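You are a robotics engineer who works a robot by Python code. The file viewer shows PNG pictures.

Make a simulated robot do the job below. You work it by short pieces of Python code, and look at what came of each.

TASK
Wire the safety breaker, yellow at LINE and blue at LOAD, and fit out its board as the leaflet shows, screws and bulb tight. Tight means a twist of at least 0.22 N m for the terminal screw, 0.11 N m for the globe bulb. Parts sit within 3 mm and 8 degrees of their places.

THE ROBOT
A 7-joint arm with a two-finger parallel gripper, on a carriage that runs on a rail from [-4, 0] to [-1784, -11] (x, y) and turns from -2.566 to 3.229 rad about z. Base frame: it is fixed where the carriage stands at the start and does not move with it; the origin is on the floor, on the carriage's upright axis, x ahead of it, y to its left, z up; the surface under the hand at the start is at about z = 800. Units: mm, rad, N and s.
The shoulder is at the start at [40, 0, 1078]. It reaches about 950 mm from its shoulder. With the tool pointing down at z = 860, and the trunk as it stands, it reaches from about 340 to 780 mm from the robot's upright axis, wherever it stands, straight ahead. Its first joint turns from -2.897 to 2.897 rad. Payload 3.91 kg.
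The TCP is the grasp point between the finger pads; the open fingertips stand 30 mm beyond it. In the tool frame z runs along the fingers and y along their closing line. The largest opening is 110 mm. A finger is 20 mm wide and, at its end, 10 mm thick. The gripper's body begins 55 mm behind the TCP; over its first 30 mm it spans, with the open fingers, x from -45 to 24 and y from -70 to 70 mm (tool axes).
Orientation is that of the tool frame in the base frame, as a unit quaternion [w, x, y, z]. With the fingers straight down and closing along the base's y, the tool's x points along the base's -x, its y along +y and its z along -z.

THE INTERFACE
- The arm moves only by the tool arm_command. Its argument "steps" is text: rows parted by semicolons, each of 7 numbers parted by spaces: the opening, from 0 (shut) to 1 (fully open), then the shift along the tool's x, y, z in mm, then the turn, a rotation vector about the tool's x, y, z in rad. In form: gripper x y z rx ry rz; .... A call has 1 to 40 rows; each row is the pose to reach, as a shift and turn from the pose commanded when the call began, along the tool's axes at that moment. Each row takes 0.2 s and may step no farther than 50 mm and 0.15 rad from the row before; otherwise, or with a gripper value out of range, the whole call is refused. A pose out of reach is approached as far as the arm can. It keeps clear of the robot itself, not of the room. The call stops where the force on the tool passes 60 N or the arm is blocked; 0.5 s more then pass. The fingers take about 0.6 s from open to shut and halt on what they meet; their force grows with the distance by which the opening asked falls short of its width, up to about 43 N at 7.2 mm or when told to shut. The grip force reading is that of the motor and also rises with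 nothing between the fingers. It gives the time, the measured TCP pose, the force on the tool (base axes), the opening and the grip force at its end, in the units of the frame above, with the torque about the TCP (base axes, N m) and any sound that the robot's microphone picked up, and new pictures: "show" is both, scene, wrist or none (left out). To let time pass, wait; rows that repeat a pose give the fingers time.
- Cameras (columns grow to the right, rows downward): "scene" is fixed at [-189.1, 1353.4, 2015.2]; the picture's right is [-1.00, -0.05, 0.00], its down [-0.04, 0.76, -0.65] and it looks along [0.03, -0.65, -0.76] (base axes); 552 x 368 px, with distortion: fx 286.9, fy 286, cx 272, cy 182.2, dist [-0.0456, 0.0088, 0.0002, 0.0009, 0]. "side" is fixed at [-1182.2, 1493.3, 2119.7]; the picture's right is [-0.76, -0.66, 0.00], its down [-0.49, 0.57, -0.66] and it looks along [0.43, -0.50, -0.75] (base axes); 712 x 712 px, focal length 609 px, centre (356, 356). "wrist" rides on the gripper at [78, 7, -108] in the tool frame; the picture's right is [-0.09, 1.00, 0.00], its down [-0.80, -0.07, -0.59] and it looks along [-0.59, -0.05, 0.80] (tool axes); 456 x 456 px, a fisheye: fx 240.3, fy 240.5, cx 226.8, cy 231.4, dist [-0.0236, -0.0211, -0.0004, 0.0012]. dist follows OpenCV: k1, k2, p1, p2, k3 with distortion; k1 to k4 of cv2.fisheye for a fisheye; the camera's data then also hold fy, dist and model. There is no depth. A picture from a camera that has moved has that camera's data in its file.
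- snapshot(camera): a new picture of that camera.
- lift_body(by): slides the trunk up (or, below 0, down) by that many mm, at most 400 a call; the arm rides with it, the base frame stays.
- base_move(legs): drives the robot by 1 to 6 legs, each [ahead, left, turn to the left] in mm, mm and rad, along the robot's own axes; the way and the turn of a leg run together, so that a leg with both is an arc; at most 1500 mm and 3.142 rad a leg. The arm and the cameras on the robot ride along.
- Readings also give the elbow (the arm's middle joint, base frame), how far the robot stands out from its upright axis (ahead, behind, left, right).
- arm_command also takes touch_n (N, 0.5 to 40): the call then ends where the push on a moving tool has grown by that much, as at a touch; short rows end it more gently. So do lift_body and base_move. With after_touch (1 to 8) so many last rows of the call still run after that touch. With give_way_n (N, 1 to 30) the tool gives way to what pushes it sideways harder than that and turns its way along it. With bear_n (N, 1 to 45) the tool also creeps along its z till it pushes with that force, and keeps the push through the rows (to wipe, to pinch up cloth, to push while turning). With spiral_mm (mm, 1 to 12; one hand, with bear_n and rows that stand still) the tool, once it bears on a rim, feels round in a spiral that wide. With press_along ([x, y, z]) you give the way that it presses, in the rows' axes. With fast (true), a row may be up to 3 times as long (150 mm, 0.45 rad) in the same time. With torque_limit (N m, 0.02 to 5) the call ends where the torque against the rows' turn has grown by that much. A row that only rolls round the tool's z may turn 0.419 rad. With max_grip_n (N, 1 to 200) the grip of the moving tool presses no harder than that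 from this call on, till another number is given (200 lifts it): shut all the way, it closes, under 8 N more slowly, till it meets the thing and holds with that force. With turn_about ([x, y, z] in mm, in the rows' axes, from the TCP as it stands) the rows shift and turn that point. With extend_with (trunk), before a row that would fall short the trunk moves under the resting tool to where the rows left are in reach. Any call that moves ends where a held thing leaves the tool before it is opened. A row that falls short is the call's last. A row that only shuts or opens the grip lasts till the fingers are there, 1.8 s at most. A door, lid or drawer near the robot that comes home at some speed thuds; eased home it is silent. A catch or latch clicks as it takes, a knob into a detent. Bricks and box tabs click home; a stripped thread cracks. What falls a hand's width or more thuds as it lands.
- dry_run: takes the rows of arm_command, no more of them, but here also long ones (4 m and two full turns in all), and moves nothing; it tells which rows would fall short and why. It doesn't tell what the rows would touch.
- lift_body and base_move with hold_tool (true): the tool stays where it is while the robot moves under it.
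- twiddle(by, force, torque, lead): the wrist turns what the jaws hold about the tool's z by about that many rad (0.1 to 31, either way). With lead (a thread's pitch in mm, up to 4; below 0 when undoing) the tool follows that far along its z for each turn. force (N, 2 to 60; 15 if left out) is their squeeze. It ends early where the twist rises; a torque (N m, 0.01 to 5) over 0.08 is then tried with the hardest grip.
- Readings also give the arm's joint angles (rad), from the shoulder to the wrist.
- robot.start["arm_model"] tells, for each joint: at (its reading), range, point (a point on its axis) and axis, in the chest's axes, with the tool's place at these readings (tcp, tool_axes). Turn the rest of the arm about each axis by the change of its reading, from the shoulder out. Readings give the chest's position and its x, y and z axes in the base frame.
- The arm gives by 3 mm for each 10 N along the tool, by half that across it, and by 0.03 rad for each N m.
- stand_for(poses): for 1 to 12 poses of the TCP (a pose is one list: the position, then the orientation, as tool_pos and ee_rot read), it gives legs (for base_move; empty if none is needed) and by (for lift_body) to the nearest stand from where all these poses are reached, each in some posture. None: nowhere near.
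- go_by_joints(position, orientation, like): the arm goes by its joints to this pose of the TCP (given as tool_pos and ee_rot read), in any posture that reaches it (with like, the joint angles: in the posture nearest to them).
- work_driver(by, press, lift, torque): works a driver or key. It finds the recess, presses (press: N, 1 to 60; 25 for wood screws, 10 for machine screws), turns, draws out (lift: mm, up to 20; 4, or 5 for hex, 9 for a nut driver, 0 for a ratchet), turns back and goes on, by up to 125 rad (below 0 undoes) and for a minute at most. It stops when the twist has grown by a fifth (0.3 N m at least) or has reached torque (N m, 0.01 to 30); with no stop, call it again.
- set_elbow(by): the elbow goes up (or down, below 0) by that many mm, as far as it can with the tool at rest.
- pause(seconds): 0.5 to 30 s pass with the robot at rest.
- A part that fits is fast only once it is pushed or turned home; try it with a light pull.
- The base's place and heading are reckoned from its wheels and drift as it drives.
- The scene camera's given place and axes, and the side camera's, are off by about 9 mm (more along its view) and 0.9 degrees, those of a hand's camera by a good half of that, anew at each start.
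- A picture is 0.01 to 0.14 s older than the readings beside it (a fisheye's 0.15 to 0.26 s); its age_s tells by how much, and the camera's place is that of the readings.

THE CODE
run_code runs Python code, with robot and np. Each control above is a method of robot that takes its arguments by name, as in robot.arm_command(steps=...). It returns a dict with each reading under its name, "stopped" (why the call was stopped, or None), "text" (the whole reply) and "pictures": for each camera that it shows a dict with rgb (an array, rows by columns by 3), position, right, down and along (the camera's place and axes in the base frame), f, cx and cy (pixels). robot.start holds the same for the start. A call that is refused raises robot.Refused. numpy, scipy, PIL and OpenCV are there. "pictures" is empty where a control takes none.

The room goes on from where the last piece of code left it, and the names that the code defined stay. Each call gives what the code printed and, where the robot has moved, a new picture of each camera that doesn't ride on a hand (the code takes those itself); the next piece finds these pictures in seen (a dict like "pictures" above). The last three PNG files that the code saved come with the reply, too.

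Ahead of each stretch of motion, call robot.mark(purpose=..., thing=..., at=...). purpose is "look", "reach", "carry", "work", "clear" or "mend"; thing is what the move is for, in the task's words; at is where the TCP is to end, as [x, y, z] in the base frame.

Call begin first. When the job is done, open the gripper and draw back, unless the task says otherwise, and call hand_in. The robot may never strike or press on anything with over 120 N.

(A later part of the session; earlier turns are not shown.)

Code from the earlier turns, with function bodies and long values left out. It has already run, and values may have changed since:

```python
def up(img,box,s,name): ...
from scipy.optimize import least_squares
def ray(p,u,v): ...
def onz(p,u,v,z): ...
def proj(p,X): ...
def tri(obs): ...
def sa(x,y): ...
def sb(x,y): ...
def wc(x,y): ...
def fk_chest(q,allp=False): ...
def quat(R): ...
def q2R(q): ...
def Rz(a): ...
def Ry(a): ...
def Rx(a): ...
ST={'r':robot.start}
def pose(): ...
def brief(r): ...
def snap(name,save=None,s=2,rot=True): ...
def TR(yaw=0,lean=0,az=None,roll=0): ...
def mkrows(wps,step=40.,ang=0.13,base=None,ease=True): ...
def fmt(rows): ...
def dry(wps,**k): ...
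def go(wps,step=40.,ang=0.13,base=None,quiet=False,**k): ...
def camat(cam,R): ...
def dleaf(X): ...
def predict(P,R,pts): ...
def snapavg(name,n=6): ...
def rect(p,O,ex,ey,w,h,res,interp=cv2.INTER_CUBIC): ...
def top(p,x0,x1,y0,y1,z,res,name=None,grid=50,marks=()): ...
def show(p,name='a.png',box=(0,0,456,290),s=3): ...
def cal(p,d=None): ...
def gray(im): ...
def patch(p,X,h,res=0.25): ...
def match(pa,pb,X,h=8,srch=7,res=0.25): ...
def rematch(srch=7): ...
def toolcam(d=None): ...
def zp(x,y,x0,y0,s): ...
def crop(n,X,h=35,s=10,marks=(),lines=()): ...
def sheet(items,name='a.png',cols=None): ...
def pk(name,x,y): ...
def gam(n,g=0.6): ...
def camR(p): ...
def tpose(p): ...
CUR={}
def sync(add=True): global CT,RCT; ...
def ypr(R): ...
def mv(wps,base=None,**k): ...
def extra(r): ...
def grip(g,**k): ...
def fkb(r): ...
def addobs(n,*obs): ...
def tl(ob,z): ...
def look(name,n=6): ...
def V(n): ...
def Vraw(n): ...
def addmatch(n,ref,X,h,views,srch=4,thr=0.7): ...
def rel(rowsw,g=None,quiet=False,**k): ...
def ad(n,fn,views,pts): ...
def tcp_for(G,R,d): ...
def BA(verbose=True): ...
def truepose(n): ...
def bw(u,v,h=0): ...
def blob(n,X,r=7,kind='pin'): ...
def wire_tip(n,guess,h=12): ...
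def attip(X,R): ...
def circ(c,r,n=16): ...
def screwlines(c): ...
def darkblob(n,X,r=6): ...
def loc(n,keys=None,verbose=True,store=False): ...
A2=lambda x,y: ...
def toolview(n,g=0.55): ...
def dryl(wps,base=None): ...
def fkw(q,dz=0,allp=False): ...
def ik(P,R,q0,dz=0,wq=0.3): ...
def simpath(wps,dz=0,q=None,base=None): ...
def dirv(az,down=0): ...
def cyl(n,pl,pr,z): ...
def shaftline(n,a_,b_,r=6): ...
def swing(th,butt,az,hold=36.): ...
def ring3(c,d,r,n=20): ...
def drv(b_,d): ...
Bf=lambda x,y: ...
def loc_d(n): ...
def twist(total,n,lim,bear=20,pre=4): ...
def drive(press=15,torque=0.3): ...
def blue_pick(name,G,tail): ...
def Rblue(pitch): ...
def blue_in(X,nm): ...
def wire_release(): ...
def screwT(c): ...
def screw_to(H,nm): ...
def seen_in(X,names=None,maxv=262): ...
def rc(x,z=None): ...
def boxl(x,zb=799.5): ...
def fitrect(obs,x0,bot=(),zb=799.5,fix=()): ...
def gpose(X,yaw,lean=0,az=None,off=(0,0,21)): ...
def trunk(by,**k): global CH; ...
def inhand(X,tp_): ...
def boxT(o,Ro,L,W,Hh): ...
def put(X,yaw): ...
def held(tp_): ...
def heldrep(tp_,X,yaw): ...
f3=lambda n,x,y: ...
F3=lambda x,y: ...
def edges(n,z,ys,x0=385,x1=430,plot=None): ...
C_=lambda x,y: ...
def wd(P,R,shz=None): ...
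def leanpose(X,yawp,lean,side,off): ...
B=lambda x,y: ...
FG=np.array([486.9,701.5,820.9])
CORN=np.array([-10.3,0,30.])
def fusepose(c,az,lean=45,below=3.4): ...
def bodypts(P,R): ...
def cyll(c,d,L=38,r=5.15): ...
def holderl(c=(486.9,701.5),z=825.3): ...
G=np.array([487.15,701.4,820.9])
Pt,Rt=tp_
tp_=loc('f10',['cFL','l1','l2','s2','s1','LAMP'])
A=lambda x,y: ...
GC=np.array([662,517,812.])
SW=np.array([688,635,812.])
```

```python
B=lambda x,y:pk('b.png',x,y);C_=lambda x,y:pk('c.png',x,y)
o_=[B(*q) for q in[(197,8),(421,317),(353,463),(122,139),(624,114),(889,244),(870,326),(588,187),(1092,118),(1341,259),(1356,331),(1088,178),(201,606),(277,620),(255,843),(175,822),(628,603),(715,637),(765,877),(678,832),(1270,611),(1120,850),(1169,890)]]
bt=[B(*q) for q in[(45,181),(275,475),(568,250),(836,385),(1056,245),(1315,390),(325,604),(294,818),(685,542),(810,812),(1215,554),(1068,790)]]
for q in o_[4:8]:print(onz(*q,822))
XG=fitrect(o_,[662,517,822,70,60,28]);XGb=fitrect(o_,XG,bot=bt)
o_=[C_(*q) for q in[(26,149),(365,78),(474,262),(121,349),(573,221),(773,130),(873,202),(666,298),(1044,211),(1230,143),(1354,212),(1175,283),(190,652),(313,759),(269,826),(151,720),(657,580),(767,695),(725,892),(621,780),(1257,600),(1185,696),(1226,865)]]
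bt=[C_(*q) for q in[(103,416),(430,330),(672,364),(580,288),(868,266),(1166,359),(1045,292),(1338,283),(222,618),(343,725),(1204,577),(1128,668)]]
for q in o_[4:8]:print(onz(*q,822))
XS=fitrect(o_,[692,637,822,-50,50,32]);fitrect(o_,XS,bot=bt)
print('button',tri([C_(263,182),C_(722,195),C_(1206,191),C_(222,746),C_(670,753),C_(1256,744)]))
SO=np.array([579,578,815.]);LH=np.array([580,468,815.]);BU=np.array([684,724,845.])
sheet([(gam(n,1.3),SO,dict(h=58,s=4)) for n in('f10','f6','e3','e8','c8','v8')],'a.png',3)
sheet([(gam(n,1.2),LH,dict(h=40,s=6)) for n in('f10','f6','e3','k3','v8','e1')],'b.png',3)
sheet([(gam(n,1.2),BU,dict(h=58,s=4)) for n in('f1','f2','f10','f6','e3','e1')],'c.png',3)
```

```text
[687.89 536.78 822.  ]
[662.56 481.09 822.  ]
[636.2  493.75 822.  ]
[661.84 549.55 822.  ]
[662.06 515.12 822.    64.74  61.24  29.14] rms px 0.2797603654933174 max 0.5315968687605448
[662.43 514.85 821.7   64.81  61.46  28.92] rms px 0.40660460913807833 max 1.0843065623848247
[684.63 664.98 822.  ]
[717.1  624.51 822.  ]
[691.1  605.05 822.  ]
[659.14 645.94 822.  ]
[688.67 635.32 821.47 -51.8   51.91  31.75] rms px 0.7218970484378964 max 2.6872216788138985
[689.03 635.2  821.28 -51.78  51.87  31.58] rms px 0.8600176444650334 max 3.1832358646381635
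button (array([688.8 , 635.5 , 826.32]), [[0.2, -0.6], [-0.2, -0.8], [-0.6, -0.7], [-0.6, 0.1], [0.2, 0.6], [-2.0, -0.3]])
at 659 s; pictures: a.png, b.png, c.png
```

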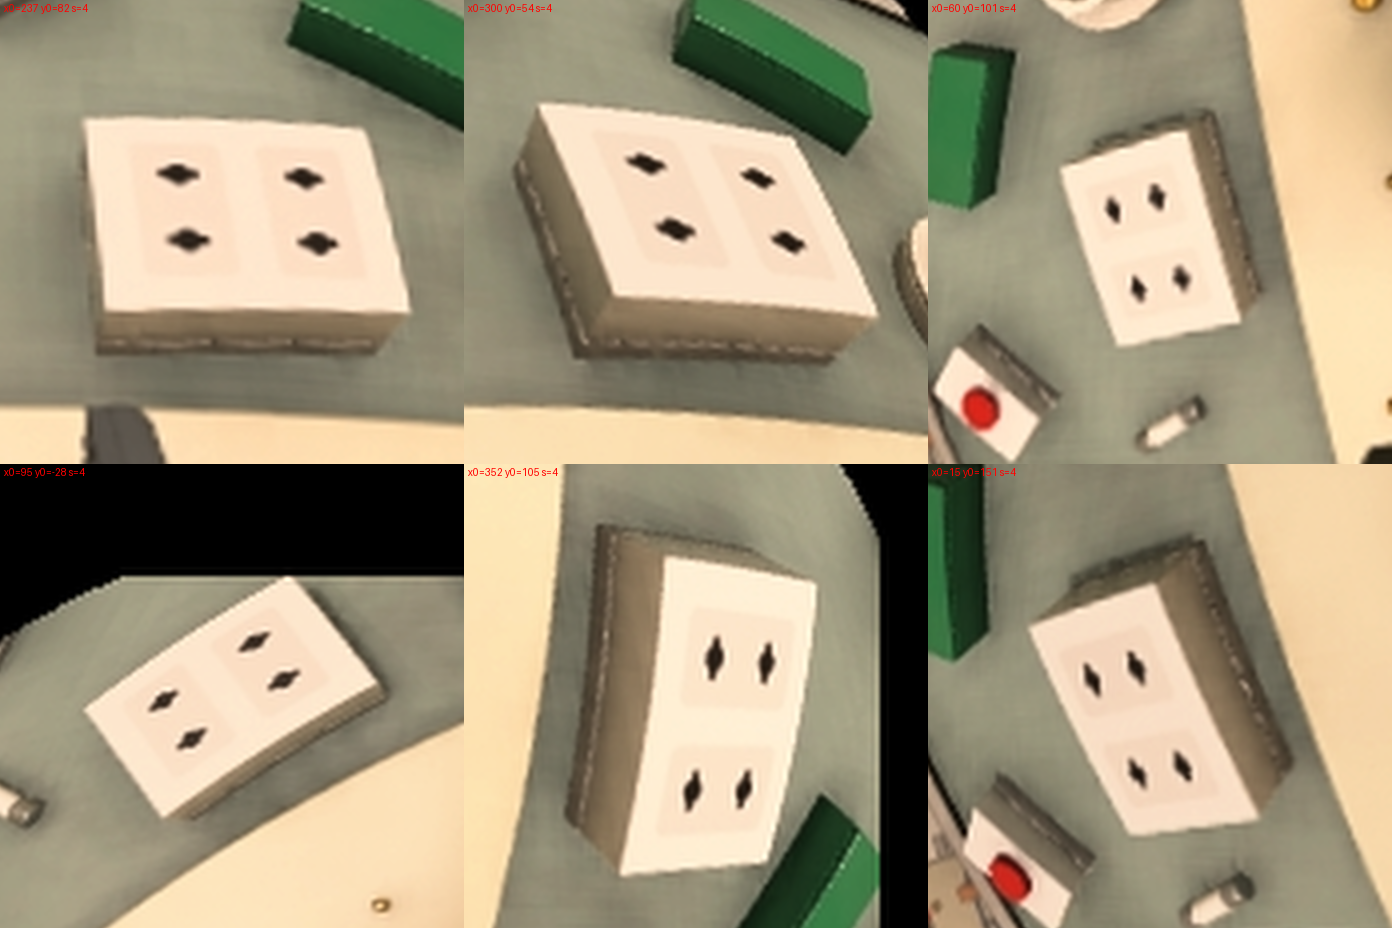

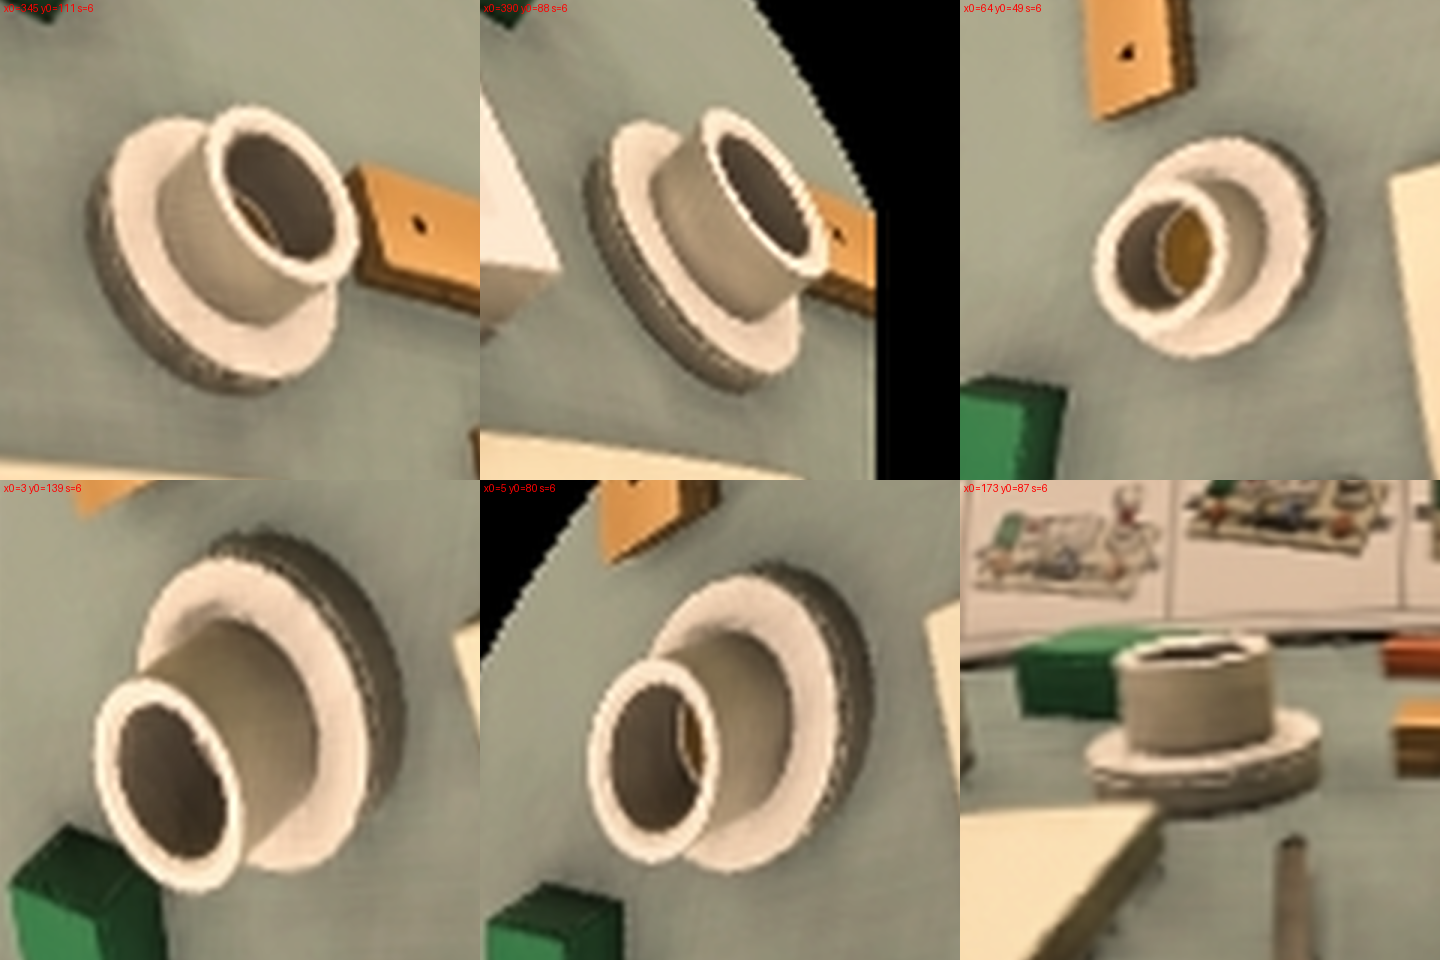

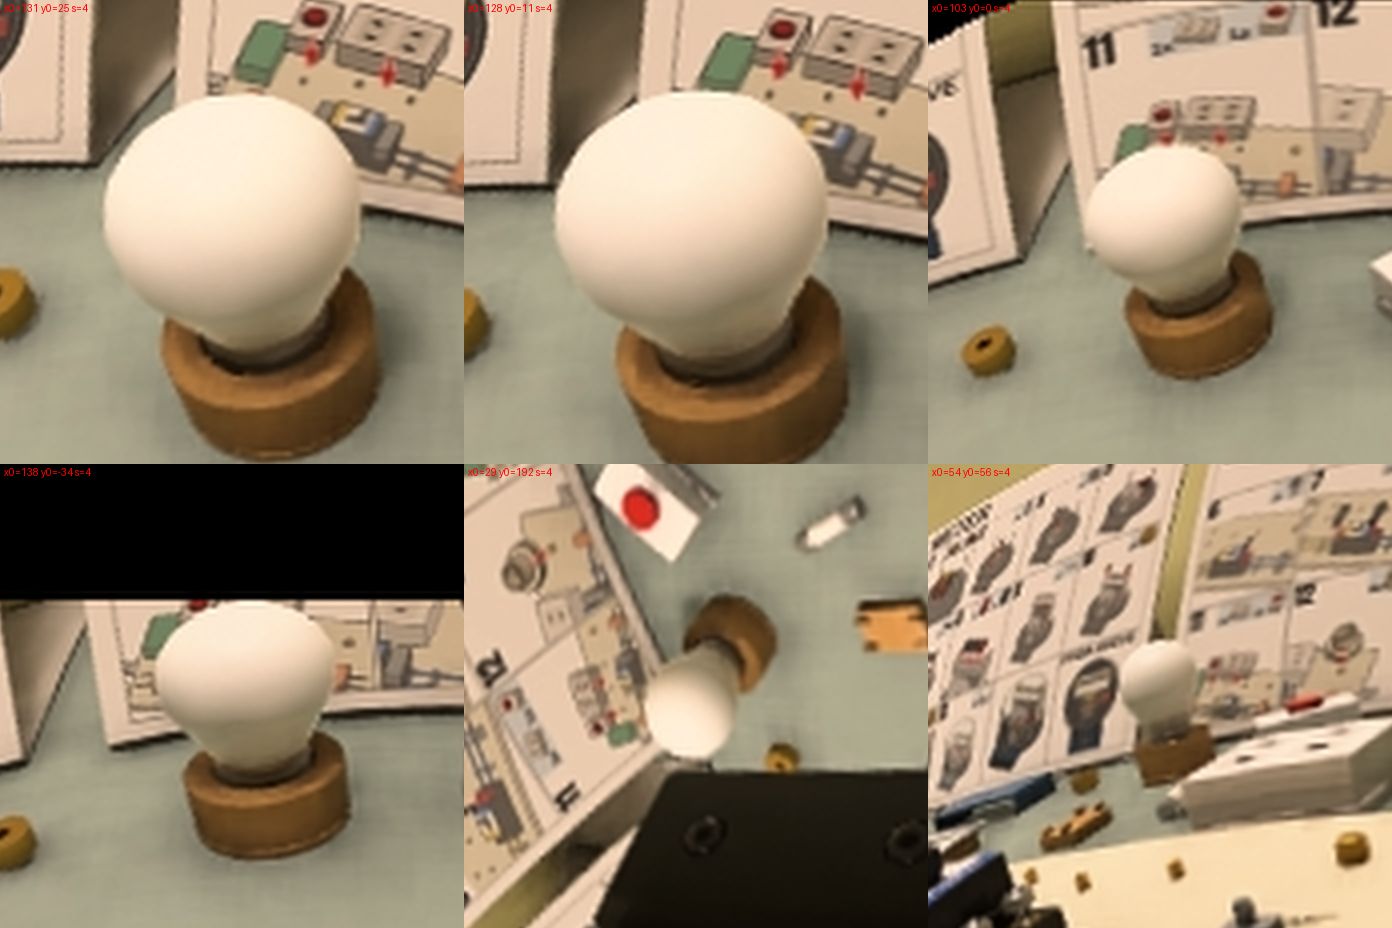

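```python
A=lambda x,y:pk('a.png',x,y);B=lambda x,y:pk('b.png',x,y);C_=lambda x,y:pk('c.png',x,y)
o_=[A(*q) for q in[(82,118),(365,128),(411,312),(104,311),(538,102),(795,138),(879,316),(611,295),(1060,168),(1189,129),(1241,322),(1118,347),(85,711),(377,685),(165,818),(666,556),(817,582),(767,862),(620,876),(1029,628),(1157,583),(1259,818),(1131,835)]]
bt=[A(*q) for q in[(96,355),(375,353),(574,358),(833,362),(513,173),(597,524),(564,822),(1203,538),(1293,763)]]
for q in o_[:4]:print(onz(*q,827))
XK=fitrect(o_,[579,578,827,85,76,54]);fitrect(o_,XK,bot=bt)
def fitcirc(obs,x0,fixz=False):
    def res(x):
        o=[]
        for p,u,v in obs:
            X=onz(p,u,v,x[2]);o.append(np.hypot(*(X[:2]-x[:2]))-x[3])
        return np.array(o+[(x[2]-x0[2])*(100 if fixz else 1e-3)])
    s=least_squares(res,x0,loss='soft_l1',f_scale=0.5);print(s.x,'rms',np.sqrt(np.mean(s.fun**2)));return s.x
print('holder top outer');LT=fitcirc([B(*q) for q in[(207,145),(245,105),(359,235),(320,284),(262,258),(310,132),(702,130),(719,108),(829,255),(808,276),(1094,260),(1225,245),(1175,182),(1150,335),(94,755),(143,677),(243,820),(200,893),(588,760),(650,657),(720,765),(655,862)]],[580,468,835,18])
print('holder top inner');fitcirc([B(*q) for q in[(224,160),(248,132),(336,228),(310,259),(1114,262),(1209,250),(1175,199),(1150,316),(120,760),(152,701),(228,810),(190,860),(609,760),(657,682),(704,760),(657,833)]],[580,468,835,14])
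print('flange top');LF_=fitcirc([B(*q) for q in[(106,190),(170,118),(160,310),(275,377),(337,310),(610,160),(640,120),(770,374),(803,325),(1230,138),(1312,230),(1195,358),(225,557),(367,750),(295,872),(140,650),(745,575),(838,715),(730,872)]],[580,468,812,28])
print('stand top');BS=fitcirc([C_(*q) for q in[(161,345),(200,400),(270,407),(340,378),(373,310),(616,355),(660,408),(730,417),(810,385),(841,320),(1126,305),(1180,339),(1240,318),(1265,280),(183,775),(215,808),(280,809),(345,765)]],[684,724,822,21])
# globe: silhouette rays tangent to a sphere
sil=[C_(*q) for q in[(104,215),(130,138),(240,95),(330,128),(361,205),(140,295),(555,220),(590,138),(710,92),(800,130),(828,195),(590,295),(1085,215),(1110,165),(1175,145),(1228,172),(1242,210),(156,675),(185,620),(310,620),(333,665),(645,710),(665,748),(690,760),(738,712),(1119,683),(1135,648),(1160,640),(1195,675)]]
def resb(x):
    o=[]
    for p,u,v in sil:
        o_,d=ray(p,u,v);w=x[:3]-o_;o.append(np.linalg.norm(w-(w@d)*d)-x[3])
    return o
s=least_squares(resb,[684,724,858,23],loss='soft_l1',f_scale=0.4);BG=s.x;print('globe',BG,np.round(s.fun,1))
```

```text
[604.96 616.24 827.  ]
[609.83 541.04 827.  ]
[555.09 537.72 827.  ]
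[549.88 612.83 827.  ]
[578.8  577.33 828.4   93.46  74.43  54.46] rms px 0.3416395701063241 max 1.0136231021552362
[579.56 577.05 827.66  93.56  74.83  54.27] rms px 0.5673969373107642 max 2.1101150558054087
holder top outer
[581.77 468.85 834.62  18.19] rms 0.432812476206176
holder top inner
[581.96 468.79 832.95  13.27] rms 0.4696907949709991
flange top
[581.59 469.   812.41  28.06] rms 0.4327459294824071
stand top
[680.6  720.31 819.91  21.84] rms 0.7974443733408384
globe [679.3  719.9  857.45  22.19] [-0.   1.2  0.3  0.6  0.1 -0.3  0.2 -0.5 -1.  -0.5 -0.2  0.4 -0.4  0.8  0.3 -0.1  0.7 -1.1  0.1  0.2 -0.1  0.   0.   1.2  0.7 -1.1 -0.2 -1.1 -0.4]
at 659 s; pictures: none, as the robot has not moved
```

```python
def wedge(X,az,lean,back,depth):
    """TCP pose with the fingertips' lower corner `back` behind the top centre X and `depth` under it"""
    R=TR(180+az,lean,az);return np.array(X[:3],float)-back*dirv(az)-[0,0,depth]-R@CORN,R
Tg,Rg=wedge(XG,XG[3],45,5,12);GG=np.array([487.15,701.45,834.0]);Tq,Rq=wedge(GG,0.55,45,5,12)
print(wd(Tg,Rg),wd(Tq,Rq),bodypts(Tg,Rg)[[0,2]],bodypts(Tq,Rq)[[0,2]])
wps=[([570,560,895],TR(215,45,35),0.37),(Tg+[-5,0,42],Rg,0.37),(Tg+[0,0,28],Rg,0.37),(Tg+[0,0,16],Rg,0.37,12)]
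simpath(wps+[(Tg,Rg),(Tg+[0,0,50],Rg),(Tq+[0,0,40],Rq),(Tq,Rq)])
rows,_=mkrows(wps,base=CUR['p']);print(robot.dry_run(steps=fmt(rows))['text'])
robot.mark(purpose='reach',thing='fuse cover',at=Tg.tolist())
mv(wps)
p=look('g1');tp_=loc('g1',['cFL']);print(tp_[0]-Tg,ST['r']['joint angles'])
sheet([(gam('g1',.7),XG[:3],dict(h=60,s=6)),(gam('g1',.7),XG[:3],dict(h=60,s=6,lines=boxl(XG)))],'a.png');show(V('g1'),'b.png')
```

```text
(np.float64(660.6077899408227), np.float64(983.4569682052625)) (np.float64(734.329073438061), np.float64(995.4532934250601)) [[560.5  463.91 845.57]
 [687.12 404.18 845.57]] [[396.84 770.59 857.57]
 [398.19 630.59 857.57]]
[570. 560. 895.] q [-0.33  0.98 -0.6   1.39 -1.9  -0.22 -0.75] err 0.0 elbow [ 175.  328. 1221.] wrist [ 451.  477. 1040.]
[648.98 498.   880.5 ] q [ 0.12  1.03 -0.33  1.2  -1.76 -0.62 -1.55] err 0.0 elbow [ 293.  248. 1200.] wrist [ 587.  367. 1025.]
[653.98 498.   866.5 ] q [ 0.13  1.06 -0.32  1.17 -1.75 -0.62 -1.56] err 0.0 elbow [ 300.  248. 1189.] wrist [ 592.  367. 1011.]
[653.98 498.   854.5 ] q [ 0.14  1.08 -0.31  1.17 -1.74 -0.61 -1.59] err 0.0 elbow [ 303.  249. 1182.] wrist [592. 367. 999.]
[653.98 498.   838.5 ] q [ 0.14  1.11 -0.3   1.16 -1.71 -0.59 -1.62] err 0.0 elbow [ 307.  249. 1173.] wrist [592. 367. 983.]
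[653.98 498.   888.5 ] q [ 0.12  1.03 -0.35  1.17 -1.78 -0.64 -1.52] err 0.0 elbow [ 294.  248. 1200.] wrist [ 592.  367. 1033.]
[468.22 701.27 890.5 ] q [-0.58  1.55 -1.49  0.55 -2.3  -1.08  1.04] err 0.0 elbow [ 121.  399. 1041.] wrist [ 323.  700. 1035.]
[468.22 701.27 850.5 ] q [-0.57  1.61 -1.49  0.53 -2.3  -1.04  1.09] err 0.0 elbow [ 124.  398. 1019.] wrist [323. 700. 995.]
every row is in reach
t 661.7 P [653.27 497.98 853.8 ] err [-0.72 -0.01 -0.7 ] rot err [-0.06  0.71 -0.85] ypr [-115.32   44.98   64.73] F [0.3, 0.2, -0.4] T [-0.01, -0.01, 0.0] w 39.2 gf 0.1
g1 loc {'cFL': [-0.1, 0.1]} true [653.11 497.96 855.06] minus reading [-0.5  -0.22  0.02] [-115.36   44.82   64.72]
[-0.87 -0.04 16.56] [0.155, 1.075, -0.271, 1.171, -1.77, -0.585, -1.585]
at 662 s; pictures: scene, side, a.png, b.png
```

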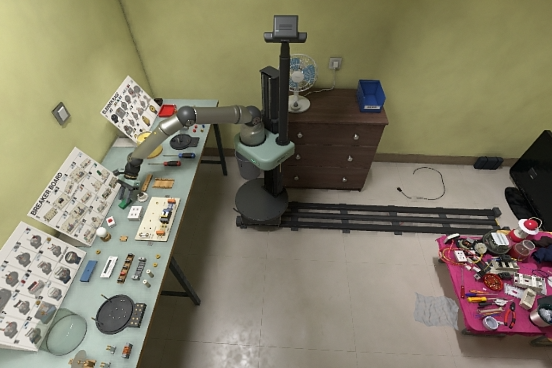

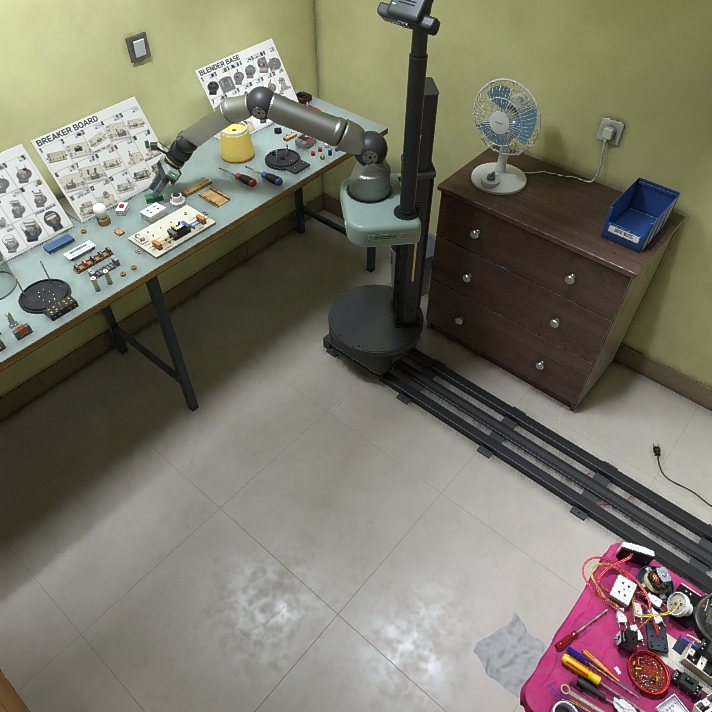

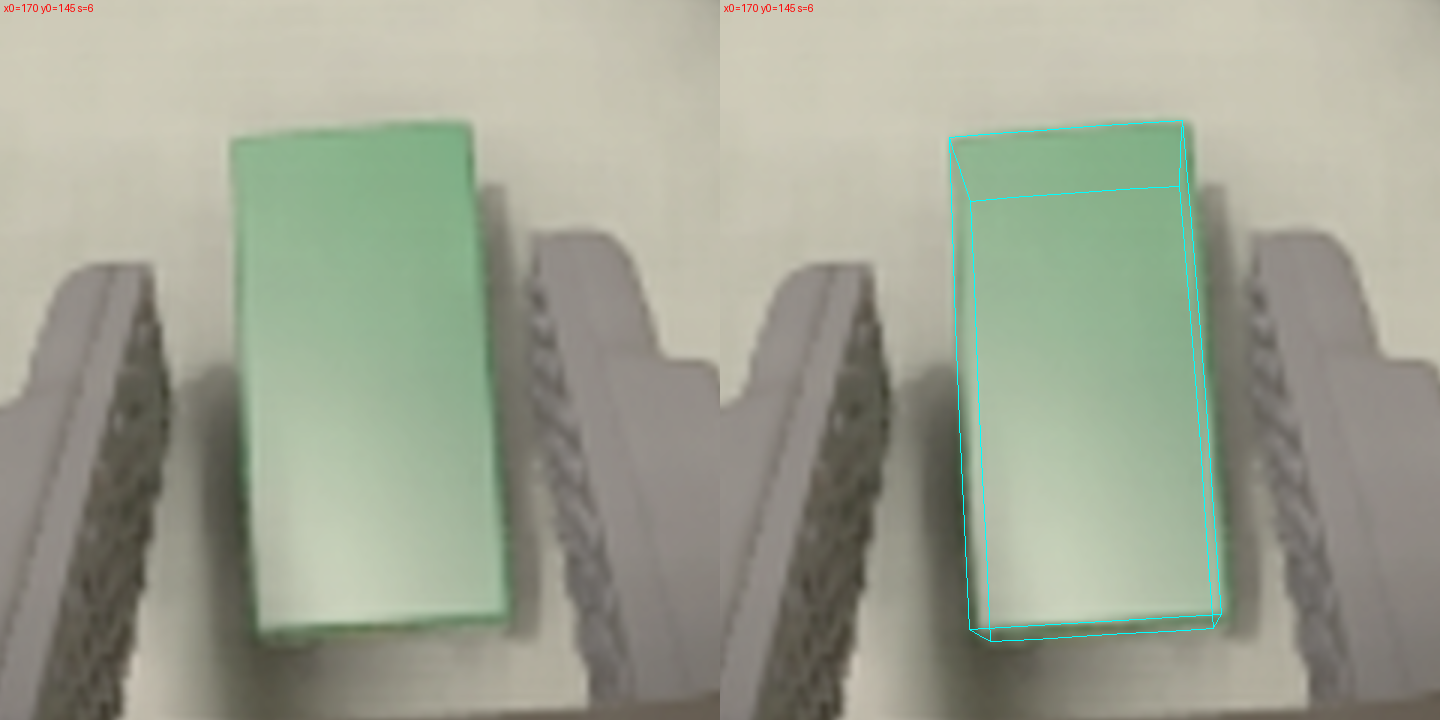

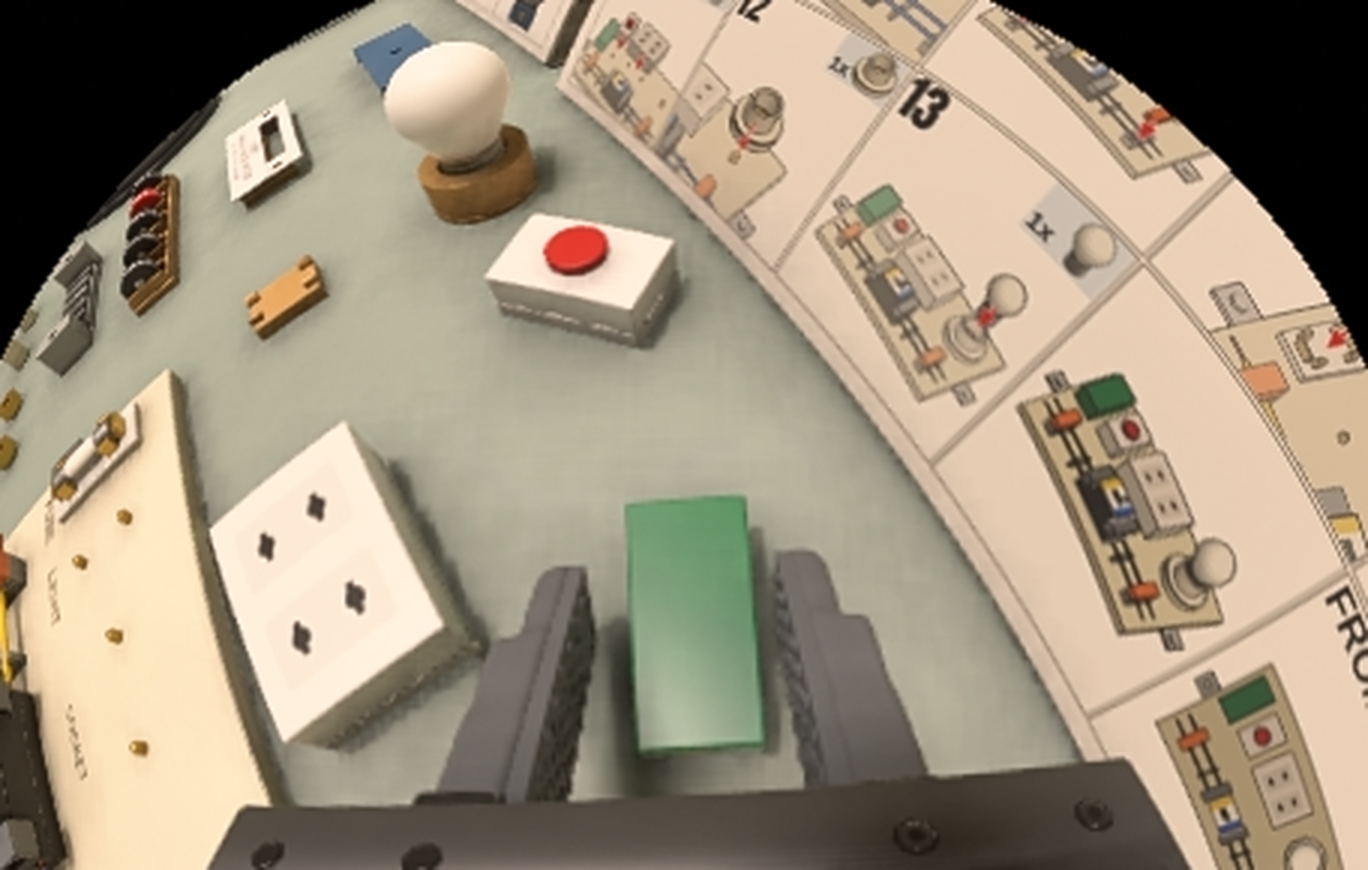

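```python
PK=['cFL','l1','l2','s2','s1']
tp_=loc('g1',PK)
A=lambda x,y:pk('a.png',x,y)
o_=[(V('g1'),*A(*q)[1:]) for q in[(230,138),(472,121),(509,611),(258,634)]]
XGc=fitrect(o_,XG,fix=(2,))
Tg,Rg=wedge(XGc,XGc[3],45,5,12)
mv([(Tg+[0,0,6],Rg),(Tg,Rg,None,6)])
grip(0.19)
p=look('g2');tp_=loc('g2',PK);Pt,Rt=tp_
OT,ORt=inhand(XGc,tp_);print(OT,ORt)
OT[1]=0
sheet([(toolview('g2',.7),OT,dict(h=60,s=6)),(toolview('g2',.7),OT,dict(h=60,s=6,lines=boxT(OT,ORt,61.3,29.2,22.3)))],'a.png')
sheet([(gam('g1',1.2),FG,dict(h=28,s=12)),(gam('g1',1.2),FG,dict(h=28,s=12,lines=cyll(np.array([487.15,701.5,821.5]),dirv(0.55))+holderl((487.15,701.45))))],'b.png')
```

```text
g1 loc {'cFL': [-0.3, 0.0], 'l1': [0.0, 0.1], 'l2': [0.1, 0.0], 's2': [0.1, 0.1], 's1': [-0.1, -0.1]} true [653.22 497.99 854.79] minus reading [-0.4  -0.19 -0.25] [-115.35   44.82   64.71]
[662.84 514.64 822.    65.13  61.14  29.57] rms px 0.39686258928230356 max 0.5444644027948584
t 662.9 P [655.34 498.15 837.38] err [ 0.47  0.68 -1.12] rot err [-1.3  -0.02  2.12] ypr [-114.74   44.93   65.22] F [0.0, 0.8, 0.1] T [-0.07, 0.02, -0.01] w 39.2 gf 0.0
t 663.4 P [655.36 498.06 837.48] ypr [-114.74   44.94   65.21] F [-0.1, 0.2, -0.4] T [-0.03, 0.02, -0.02] w 28.8 gf 37.0
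  > mean force: [0.11, 0.05, 0.1]
g2 loc {'cFL': [-0.1, -0.1], 'l1': [-0.1, -0.0], 'l2': [0.2, -0.0], 's2': [-0.1, 0.0], 's1': [-0.0, 0.0]} true [655.46 498.74 838.46] minus reading [0.09 0.69 0.97] [-114.76   44.96   65.21]
[ 0.78  0.03 24.03] [[ 0.71  0.    0.71]
 [ 0.   -1.    0.  ]
 [ 0.71  0.   -0.71]]
at 664 s; pictures: scene, side, a.png, b.png
```

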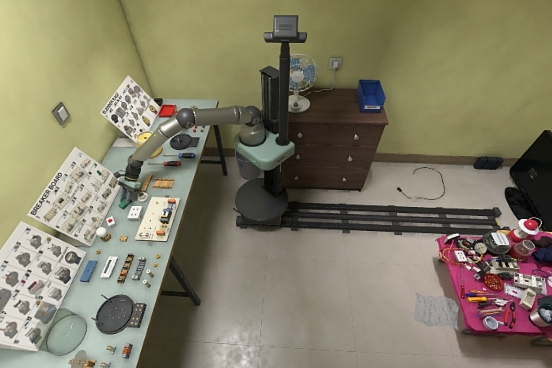

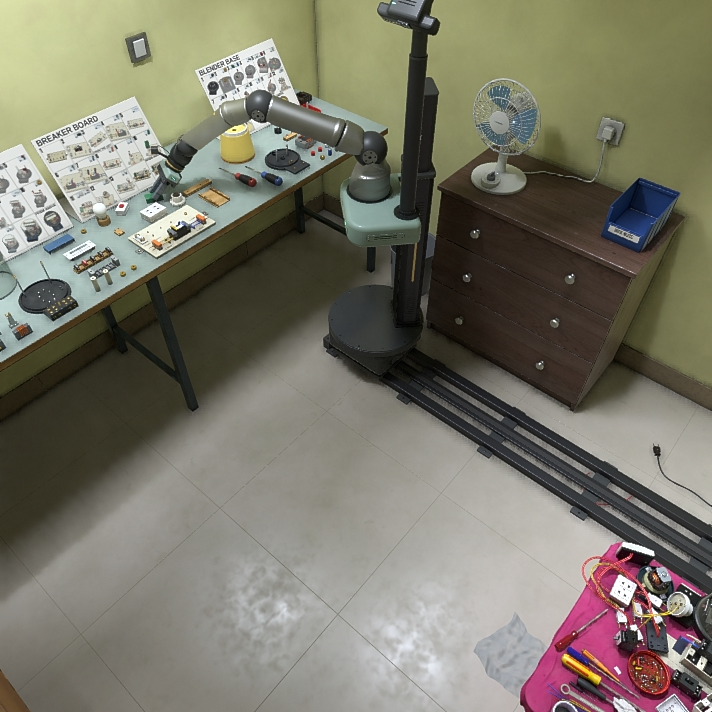

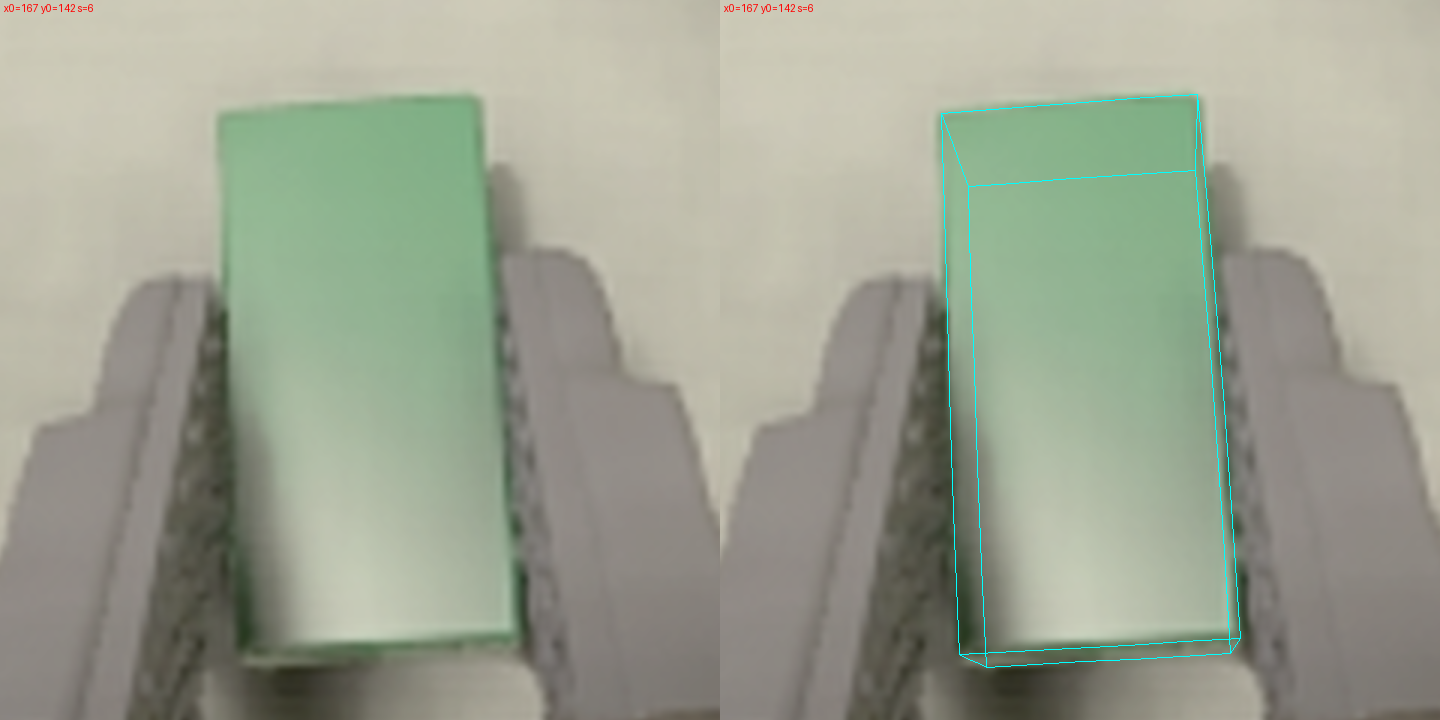

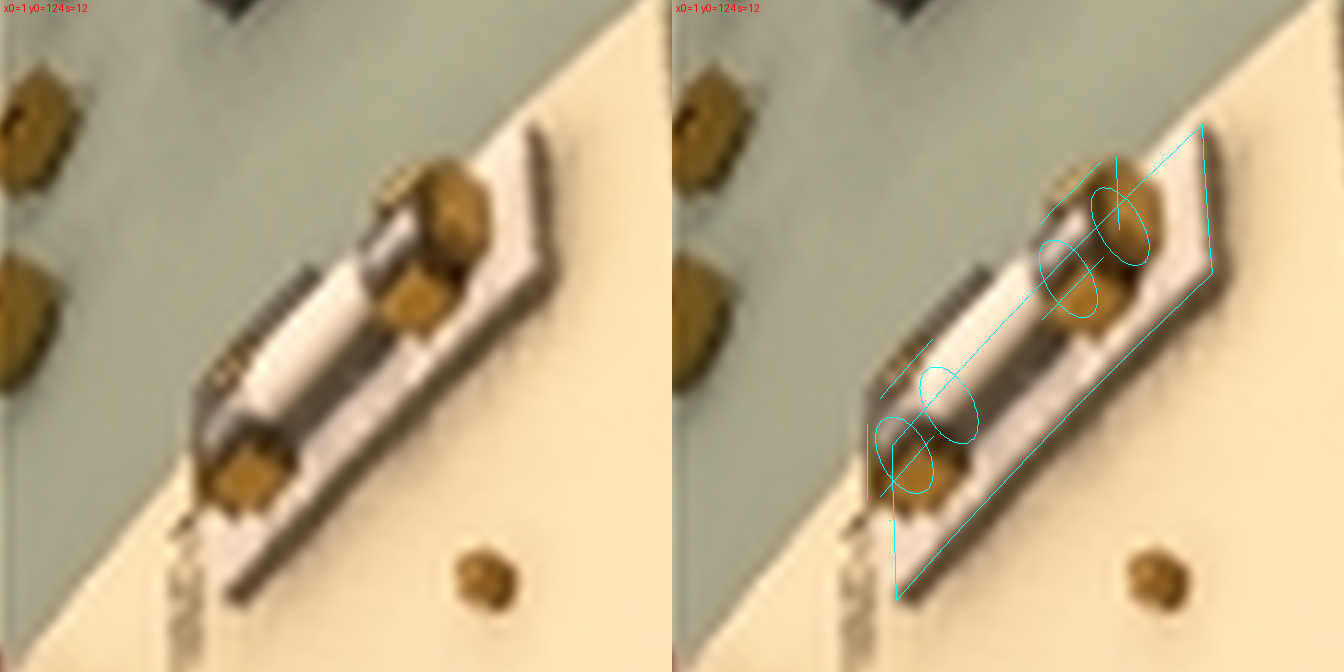

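```python
OT=np.array([0.75,0,24.0]);a_=np.radians(45.0);ORt=np.array([[np.cos(a_),0,np.sin(a_)],[0,-1,0],[np.sin(a_),0,-np.cos(a_)]])
G=np.array([487.15,701.45,834.0]);Tp,Rp=put(G,0.55);print(Tp,ypr(Rp))
P,R=CUR['p']
wps=[(P+[-2,2,44],R,None,25),([560,610,896],Rz(np.radians(-34))@R),(Tp+[18,-16,44],Rz(np.radians(4))@Rp),(Tp+[1,-1,32],Rp),(Tp+[0,0,21],Rp),(Tp+[0,0,9],Rp,None,6)]
rows,_=mkrows(wps,base=CUR['p']);print(robot.dry_run(steps=fmt(rows))['text'])
robot.mark(purpose='carry',thing='fuse cover',at=Tp.tolist())
mv(wps)
p=look('g3');tp_=loc('g3',PK);o,Ro=heldrep(tp_,G,0.55);print(ST['r']['joint angles'],ST['r']['text'].split('\n')[3:6])
sheet([(gam('g3',.8),G,dict(h=60,s=6)),(gam('g3',.8),G,dict(h=60,s=6,lines=boxT(o,Ro,61.3,29.2,22.3)+holderl(G[:2])))],'a.png');show(V('g3'),'b.png')
```

```text
[469.65 701.28 850.44] [-179.45   45.      0.55]
every row is in reach
t 667.4 P [470.33 700.22 860.58] err [ 0.68 -1.06  1.14] rot err [3.72 2.53 5.71] ypr [-179.21   44.86    1.09] F [0.3, -0.7, 0.3] T [-0.01, 0.0, -0.01] w 28.8 gf 37.3
g3 loc {'l1': [0.4, -0.1], 'l2': [-1.1, 0.5], 's2': [0.1, -0.1], 's1': [-0.1, 0.0]} true [468.83 701.42 860.98] minus reading [-0.31  0.03  0.18] [-179.61   44.93    0.64]
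held - goal [-0.84  0.16 10.51] rot deg [ 0.18  0.07 -0.09]
[-0.574, 1.592, -1.491, 0.541, -2.299, -1.047, 1.073] ['wrist_force: [-0.3, 0.3, -0.4]', 'mean force: [0.05, 0.14, 0.1]', 'torque: [0.03, 0.04, -0.03]']
at 668 s; pictures: scene, side, a.png, b.png
```

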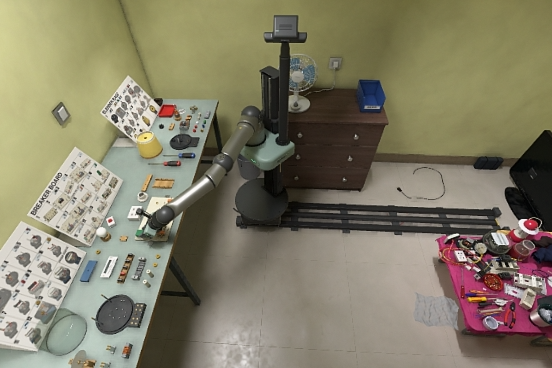

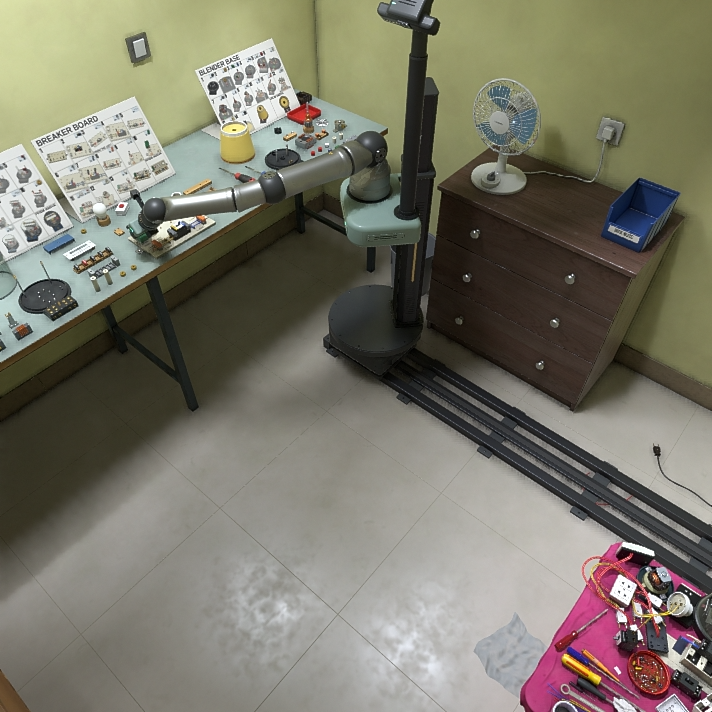

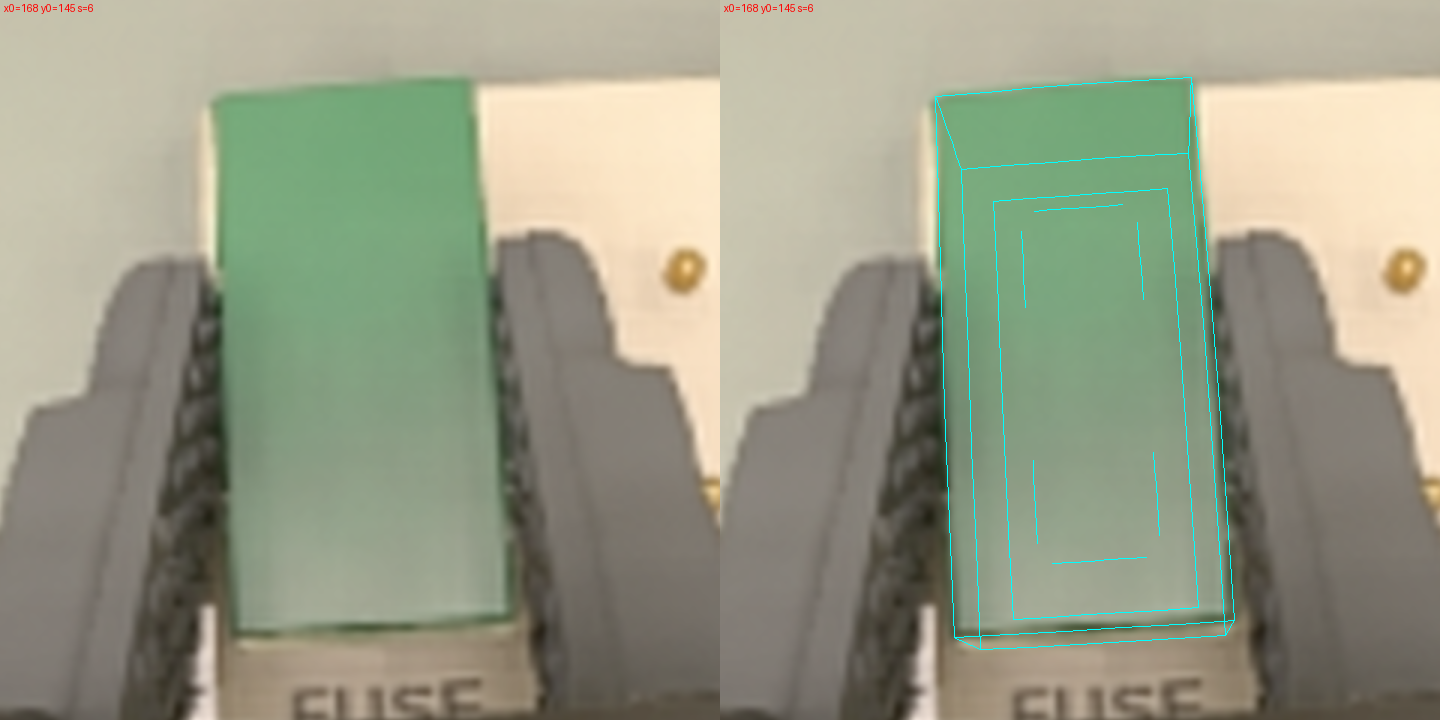

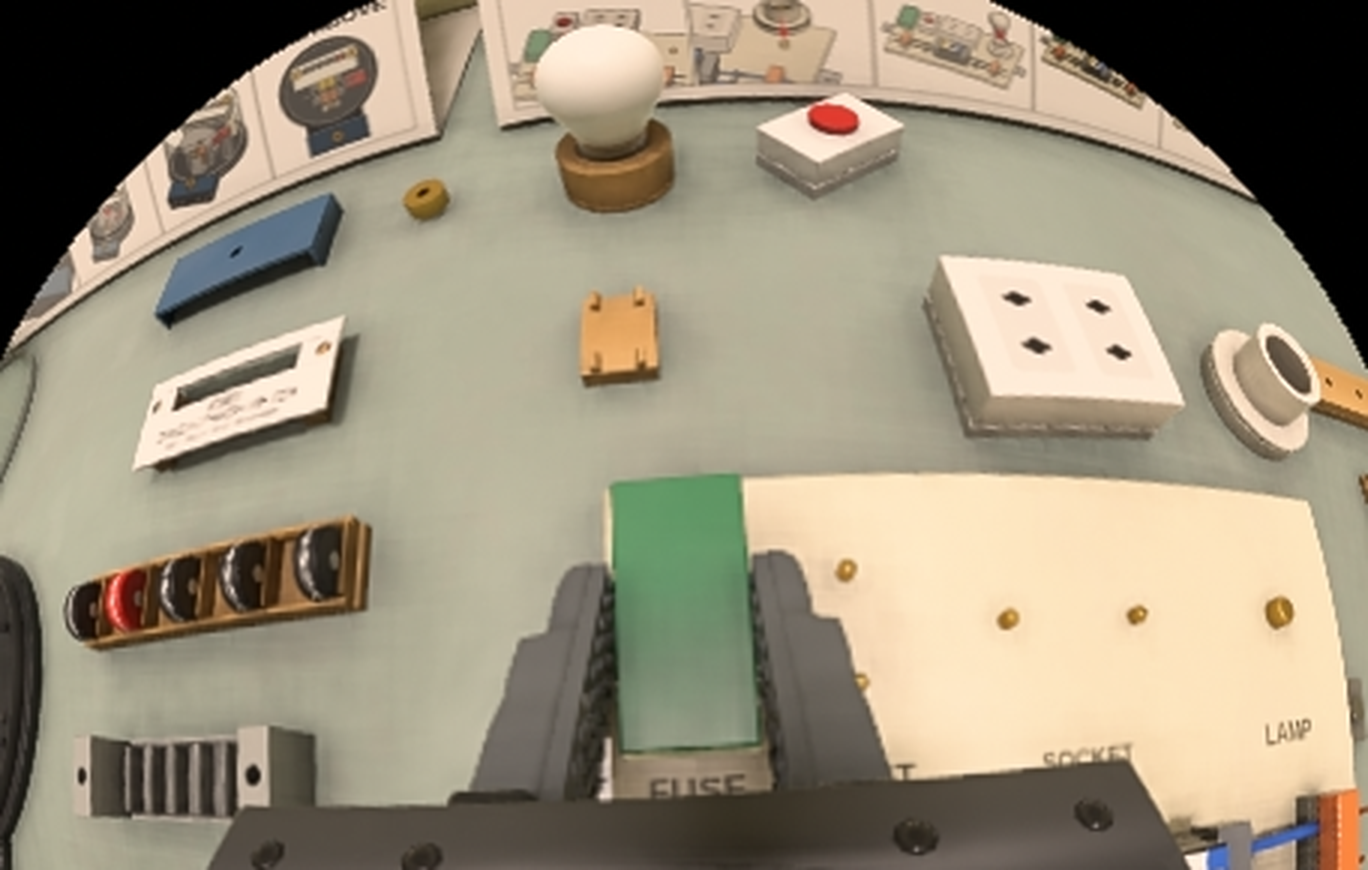

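```python
PK2=['l1','s2','s1','LAMP']
tp_=loc('g3',PK2);o,Ro=heldrep(tp_,G,0.55)
OT=OT+0.2*ORt[:,0];Tp,Rp=put(G,0.55)
r=mv([(Tp+[0,0,8],Rp),(Tp+[0,0,6],Rp),(Tp+[0,0,-3],Rp,None,1.5)],touch_n=4)
p=look('g4');tp_=loc('g4',PK2);o,Ro=heldrep(tp_,G,0.55);print(ST['r']['text'].split('\n')[3:6])
```

```text
g3 loc {'l1': [0.1, -0.1], 's2': [0.1, -0.0], 's1': [0.0, 0.1], 'LAMP': [-0.4, 0.0]} true [469.08 701.06 860.35] minus reading [-0.06 -0.33 -0.44] [-179.63   44.93    0.65]
held - goal [-0.59 -0.2   9.89] rot deg [ 0.19  0.07 -0.1 ]
t 670.2 P [469.2  700.52 850.65] err [-0.25 -0.76  3.21] rot err [ 5.16 -0.62 -2.63] ypr [-179.72   45.04    0.69] F [-1.3, 1.4, 0.5] T [0.01, 0.0, 0.0] w 28.8 gf 37.1
  STOP: stopped in row 8: the force on the tool changed by as much as was asked; the commanded pose now lies on the row's line, as far along as the tool got
  > stopped in row 8: the force on the tool changed by as much as was asked; the commanded pose now lies on the row's line, as far along as the tool got
g4 loc {'l1': [0.0, -0.1], 's2': [0.1, 0.1], 's1': [0.0, 0.1], 'LAMP': [-0.2, -0.1]} true [469.32 700.54 850.39] minus reading [ 0.05  0.01 -0.36] [-179.73   45.03    0.7 ]
held - goal [-0.13 -0.7  -0.04] rot deg [ 0.31 -0.03 -0.15]
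['wrist_force: [-0.1, -0.1, 1.0]', 'mean force: [-0.03, 0.36, 0.39]', 'torque: [-0.08, -0.04, -0.04]']
at 671 s; pictures: scene, side
```

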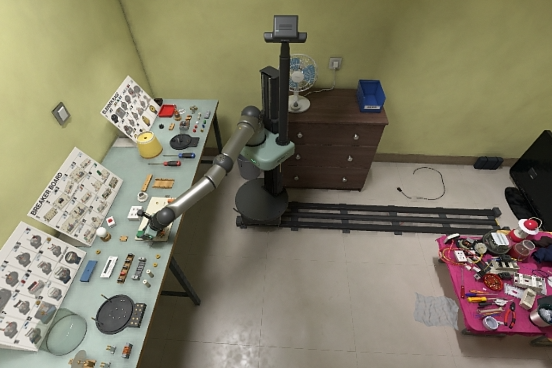

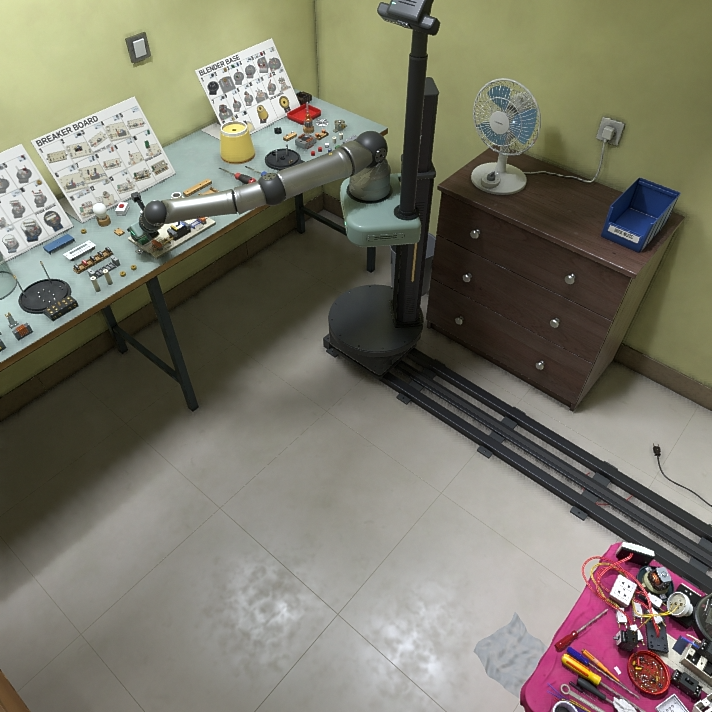

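```python
robot.mark(purpose='work',thing='fuse cover',at=Tp.tolist())
r=rel([(0.1,0.7,0.3),(0.1,0.7,-1.5),(0.1,0.7,-3),(0.1,0.7,-4.5),(0.1,0.7,-6),(0.1,0.7,-6),(0.1,0.7,-6)])
p=snapavg('g5');tp_=loc('g5',PK2);o,Ro=heldrep(tp_,G,0.55);print(ST['r']['text'].split('\n')[3:6])
```

```text
t 672.1 P [469.64 701.34 850.69] ypr [-179.7    45.19    0.5 ] F [0.1, -0.7, 11.3] T [-0.09, 0.01, 0.0] w 28.8 gf 36.4
  > mean force: [-0.49, -0.13, 11.13]
  > heard: snap
g5 loc {'l1': [0.1, -0.1], 's2': [0.0, 0.0], 's1': [0.0, 0.1], 'LAMP': [-0.3, -0.0]} true [469.34 701.03 850.07] minus reading [-0.3  -0.31 -0.62] [-179.71   45.18    0.5 ]
held - goal [-0.06 -0.27 -0.32] rot deg [ 0.15 -0.18 -0.2 ]
['wrist_force: [0.1, -0.7, 11.3]', 'mean force: [-0.49, -0.13, 11.13]', 'torque: [-0.09, 0.01, 0.0]']
at 672 s; pictures: scene, side
```

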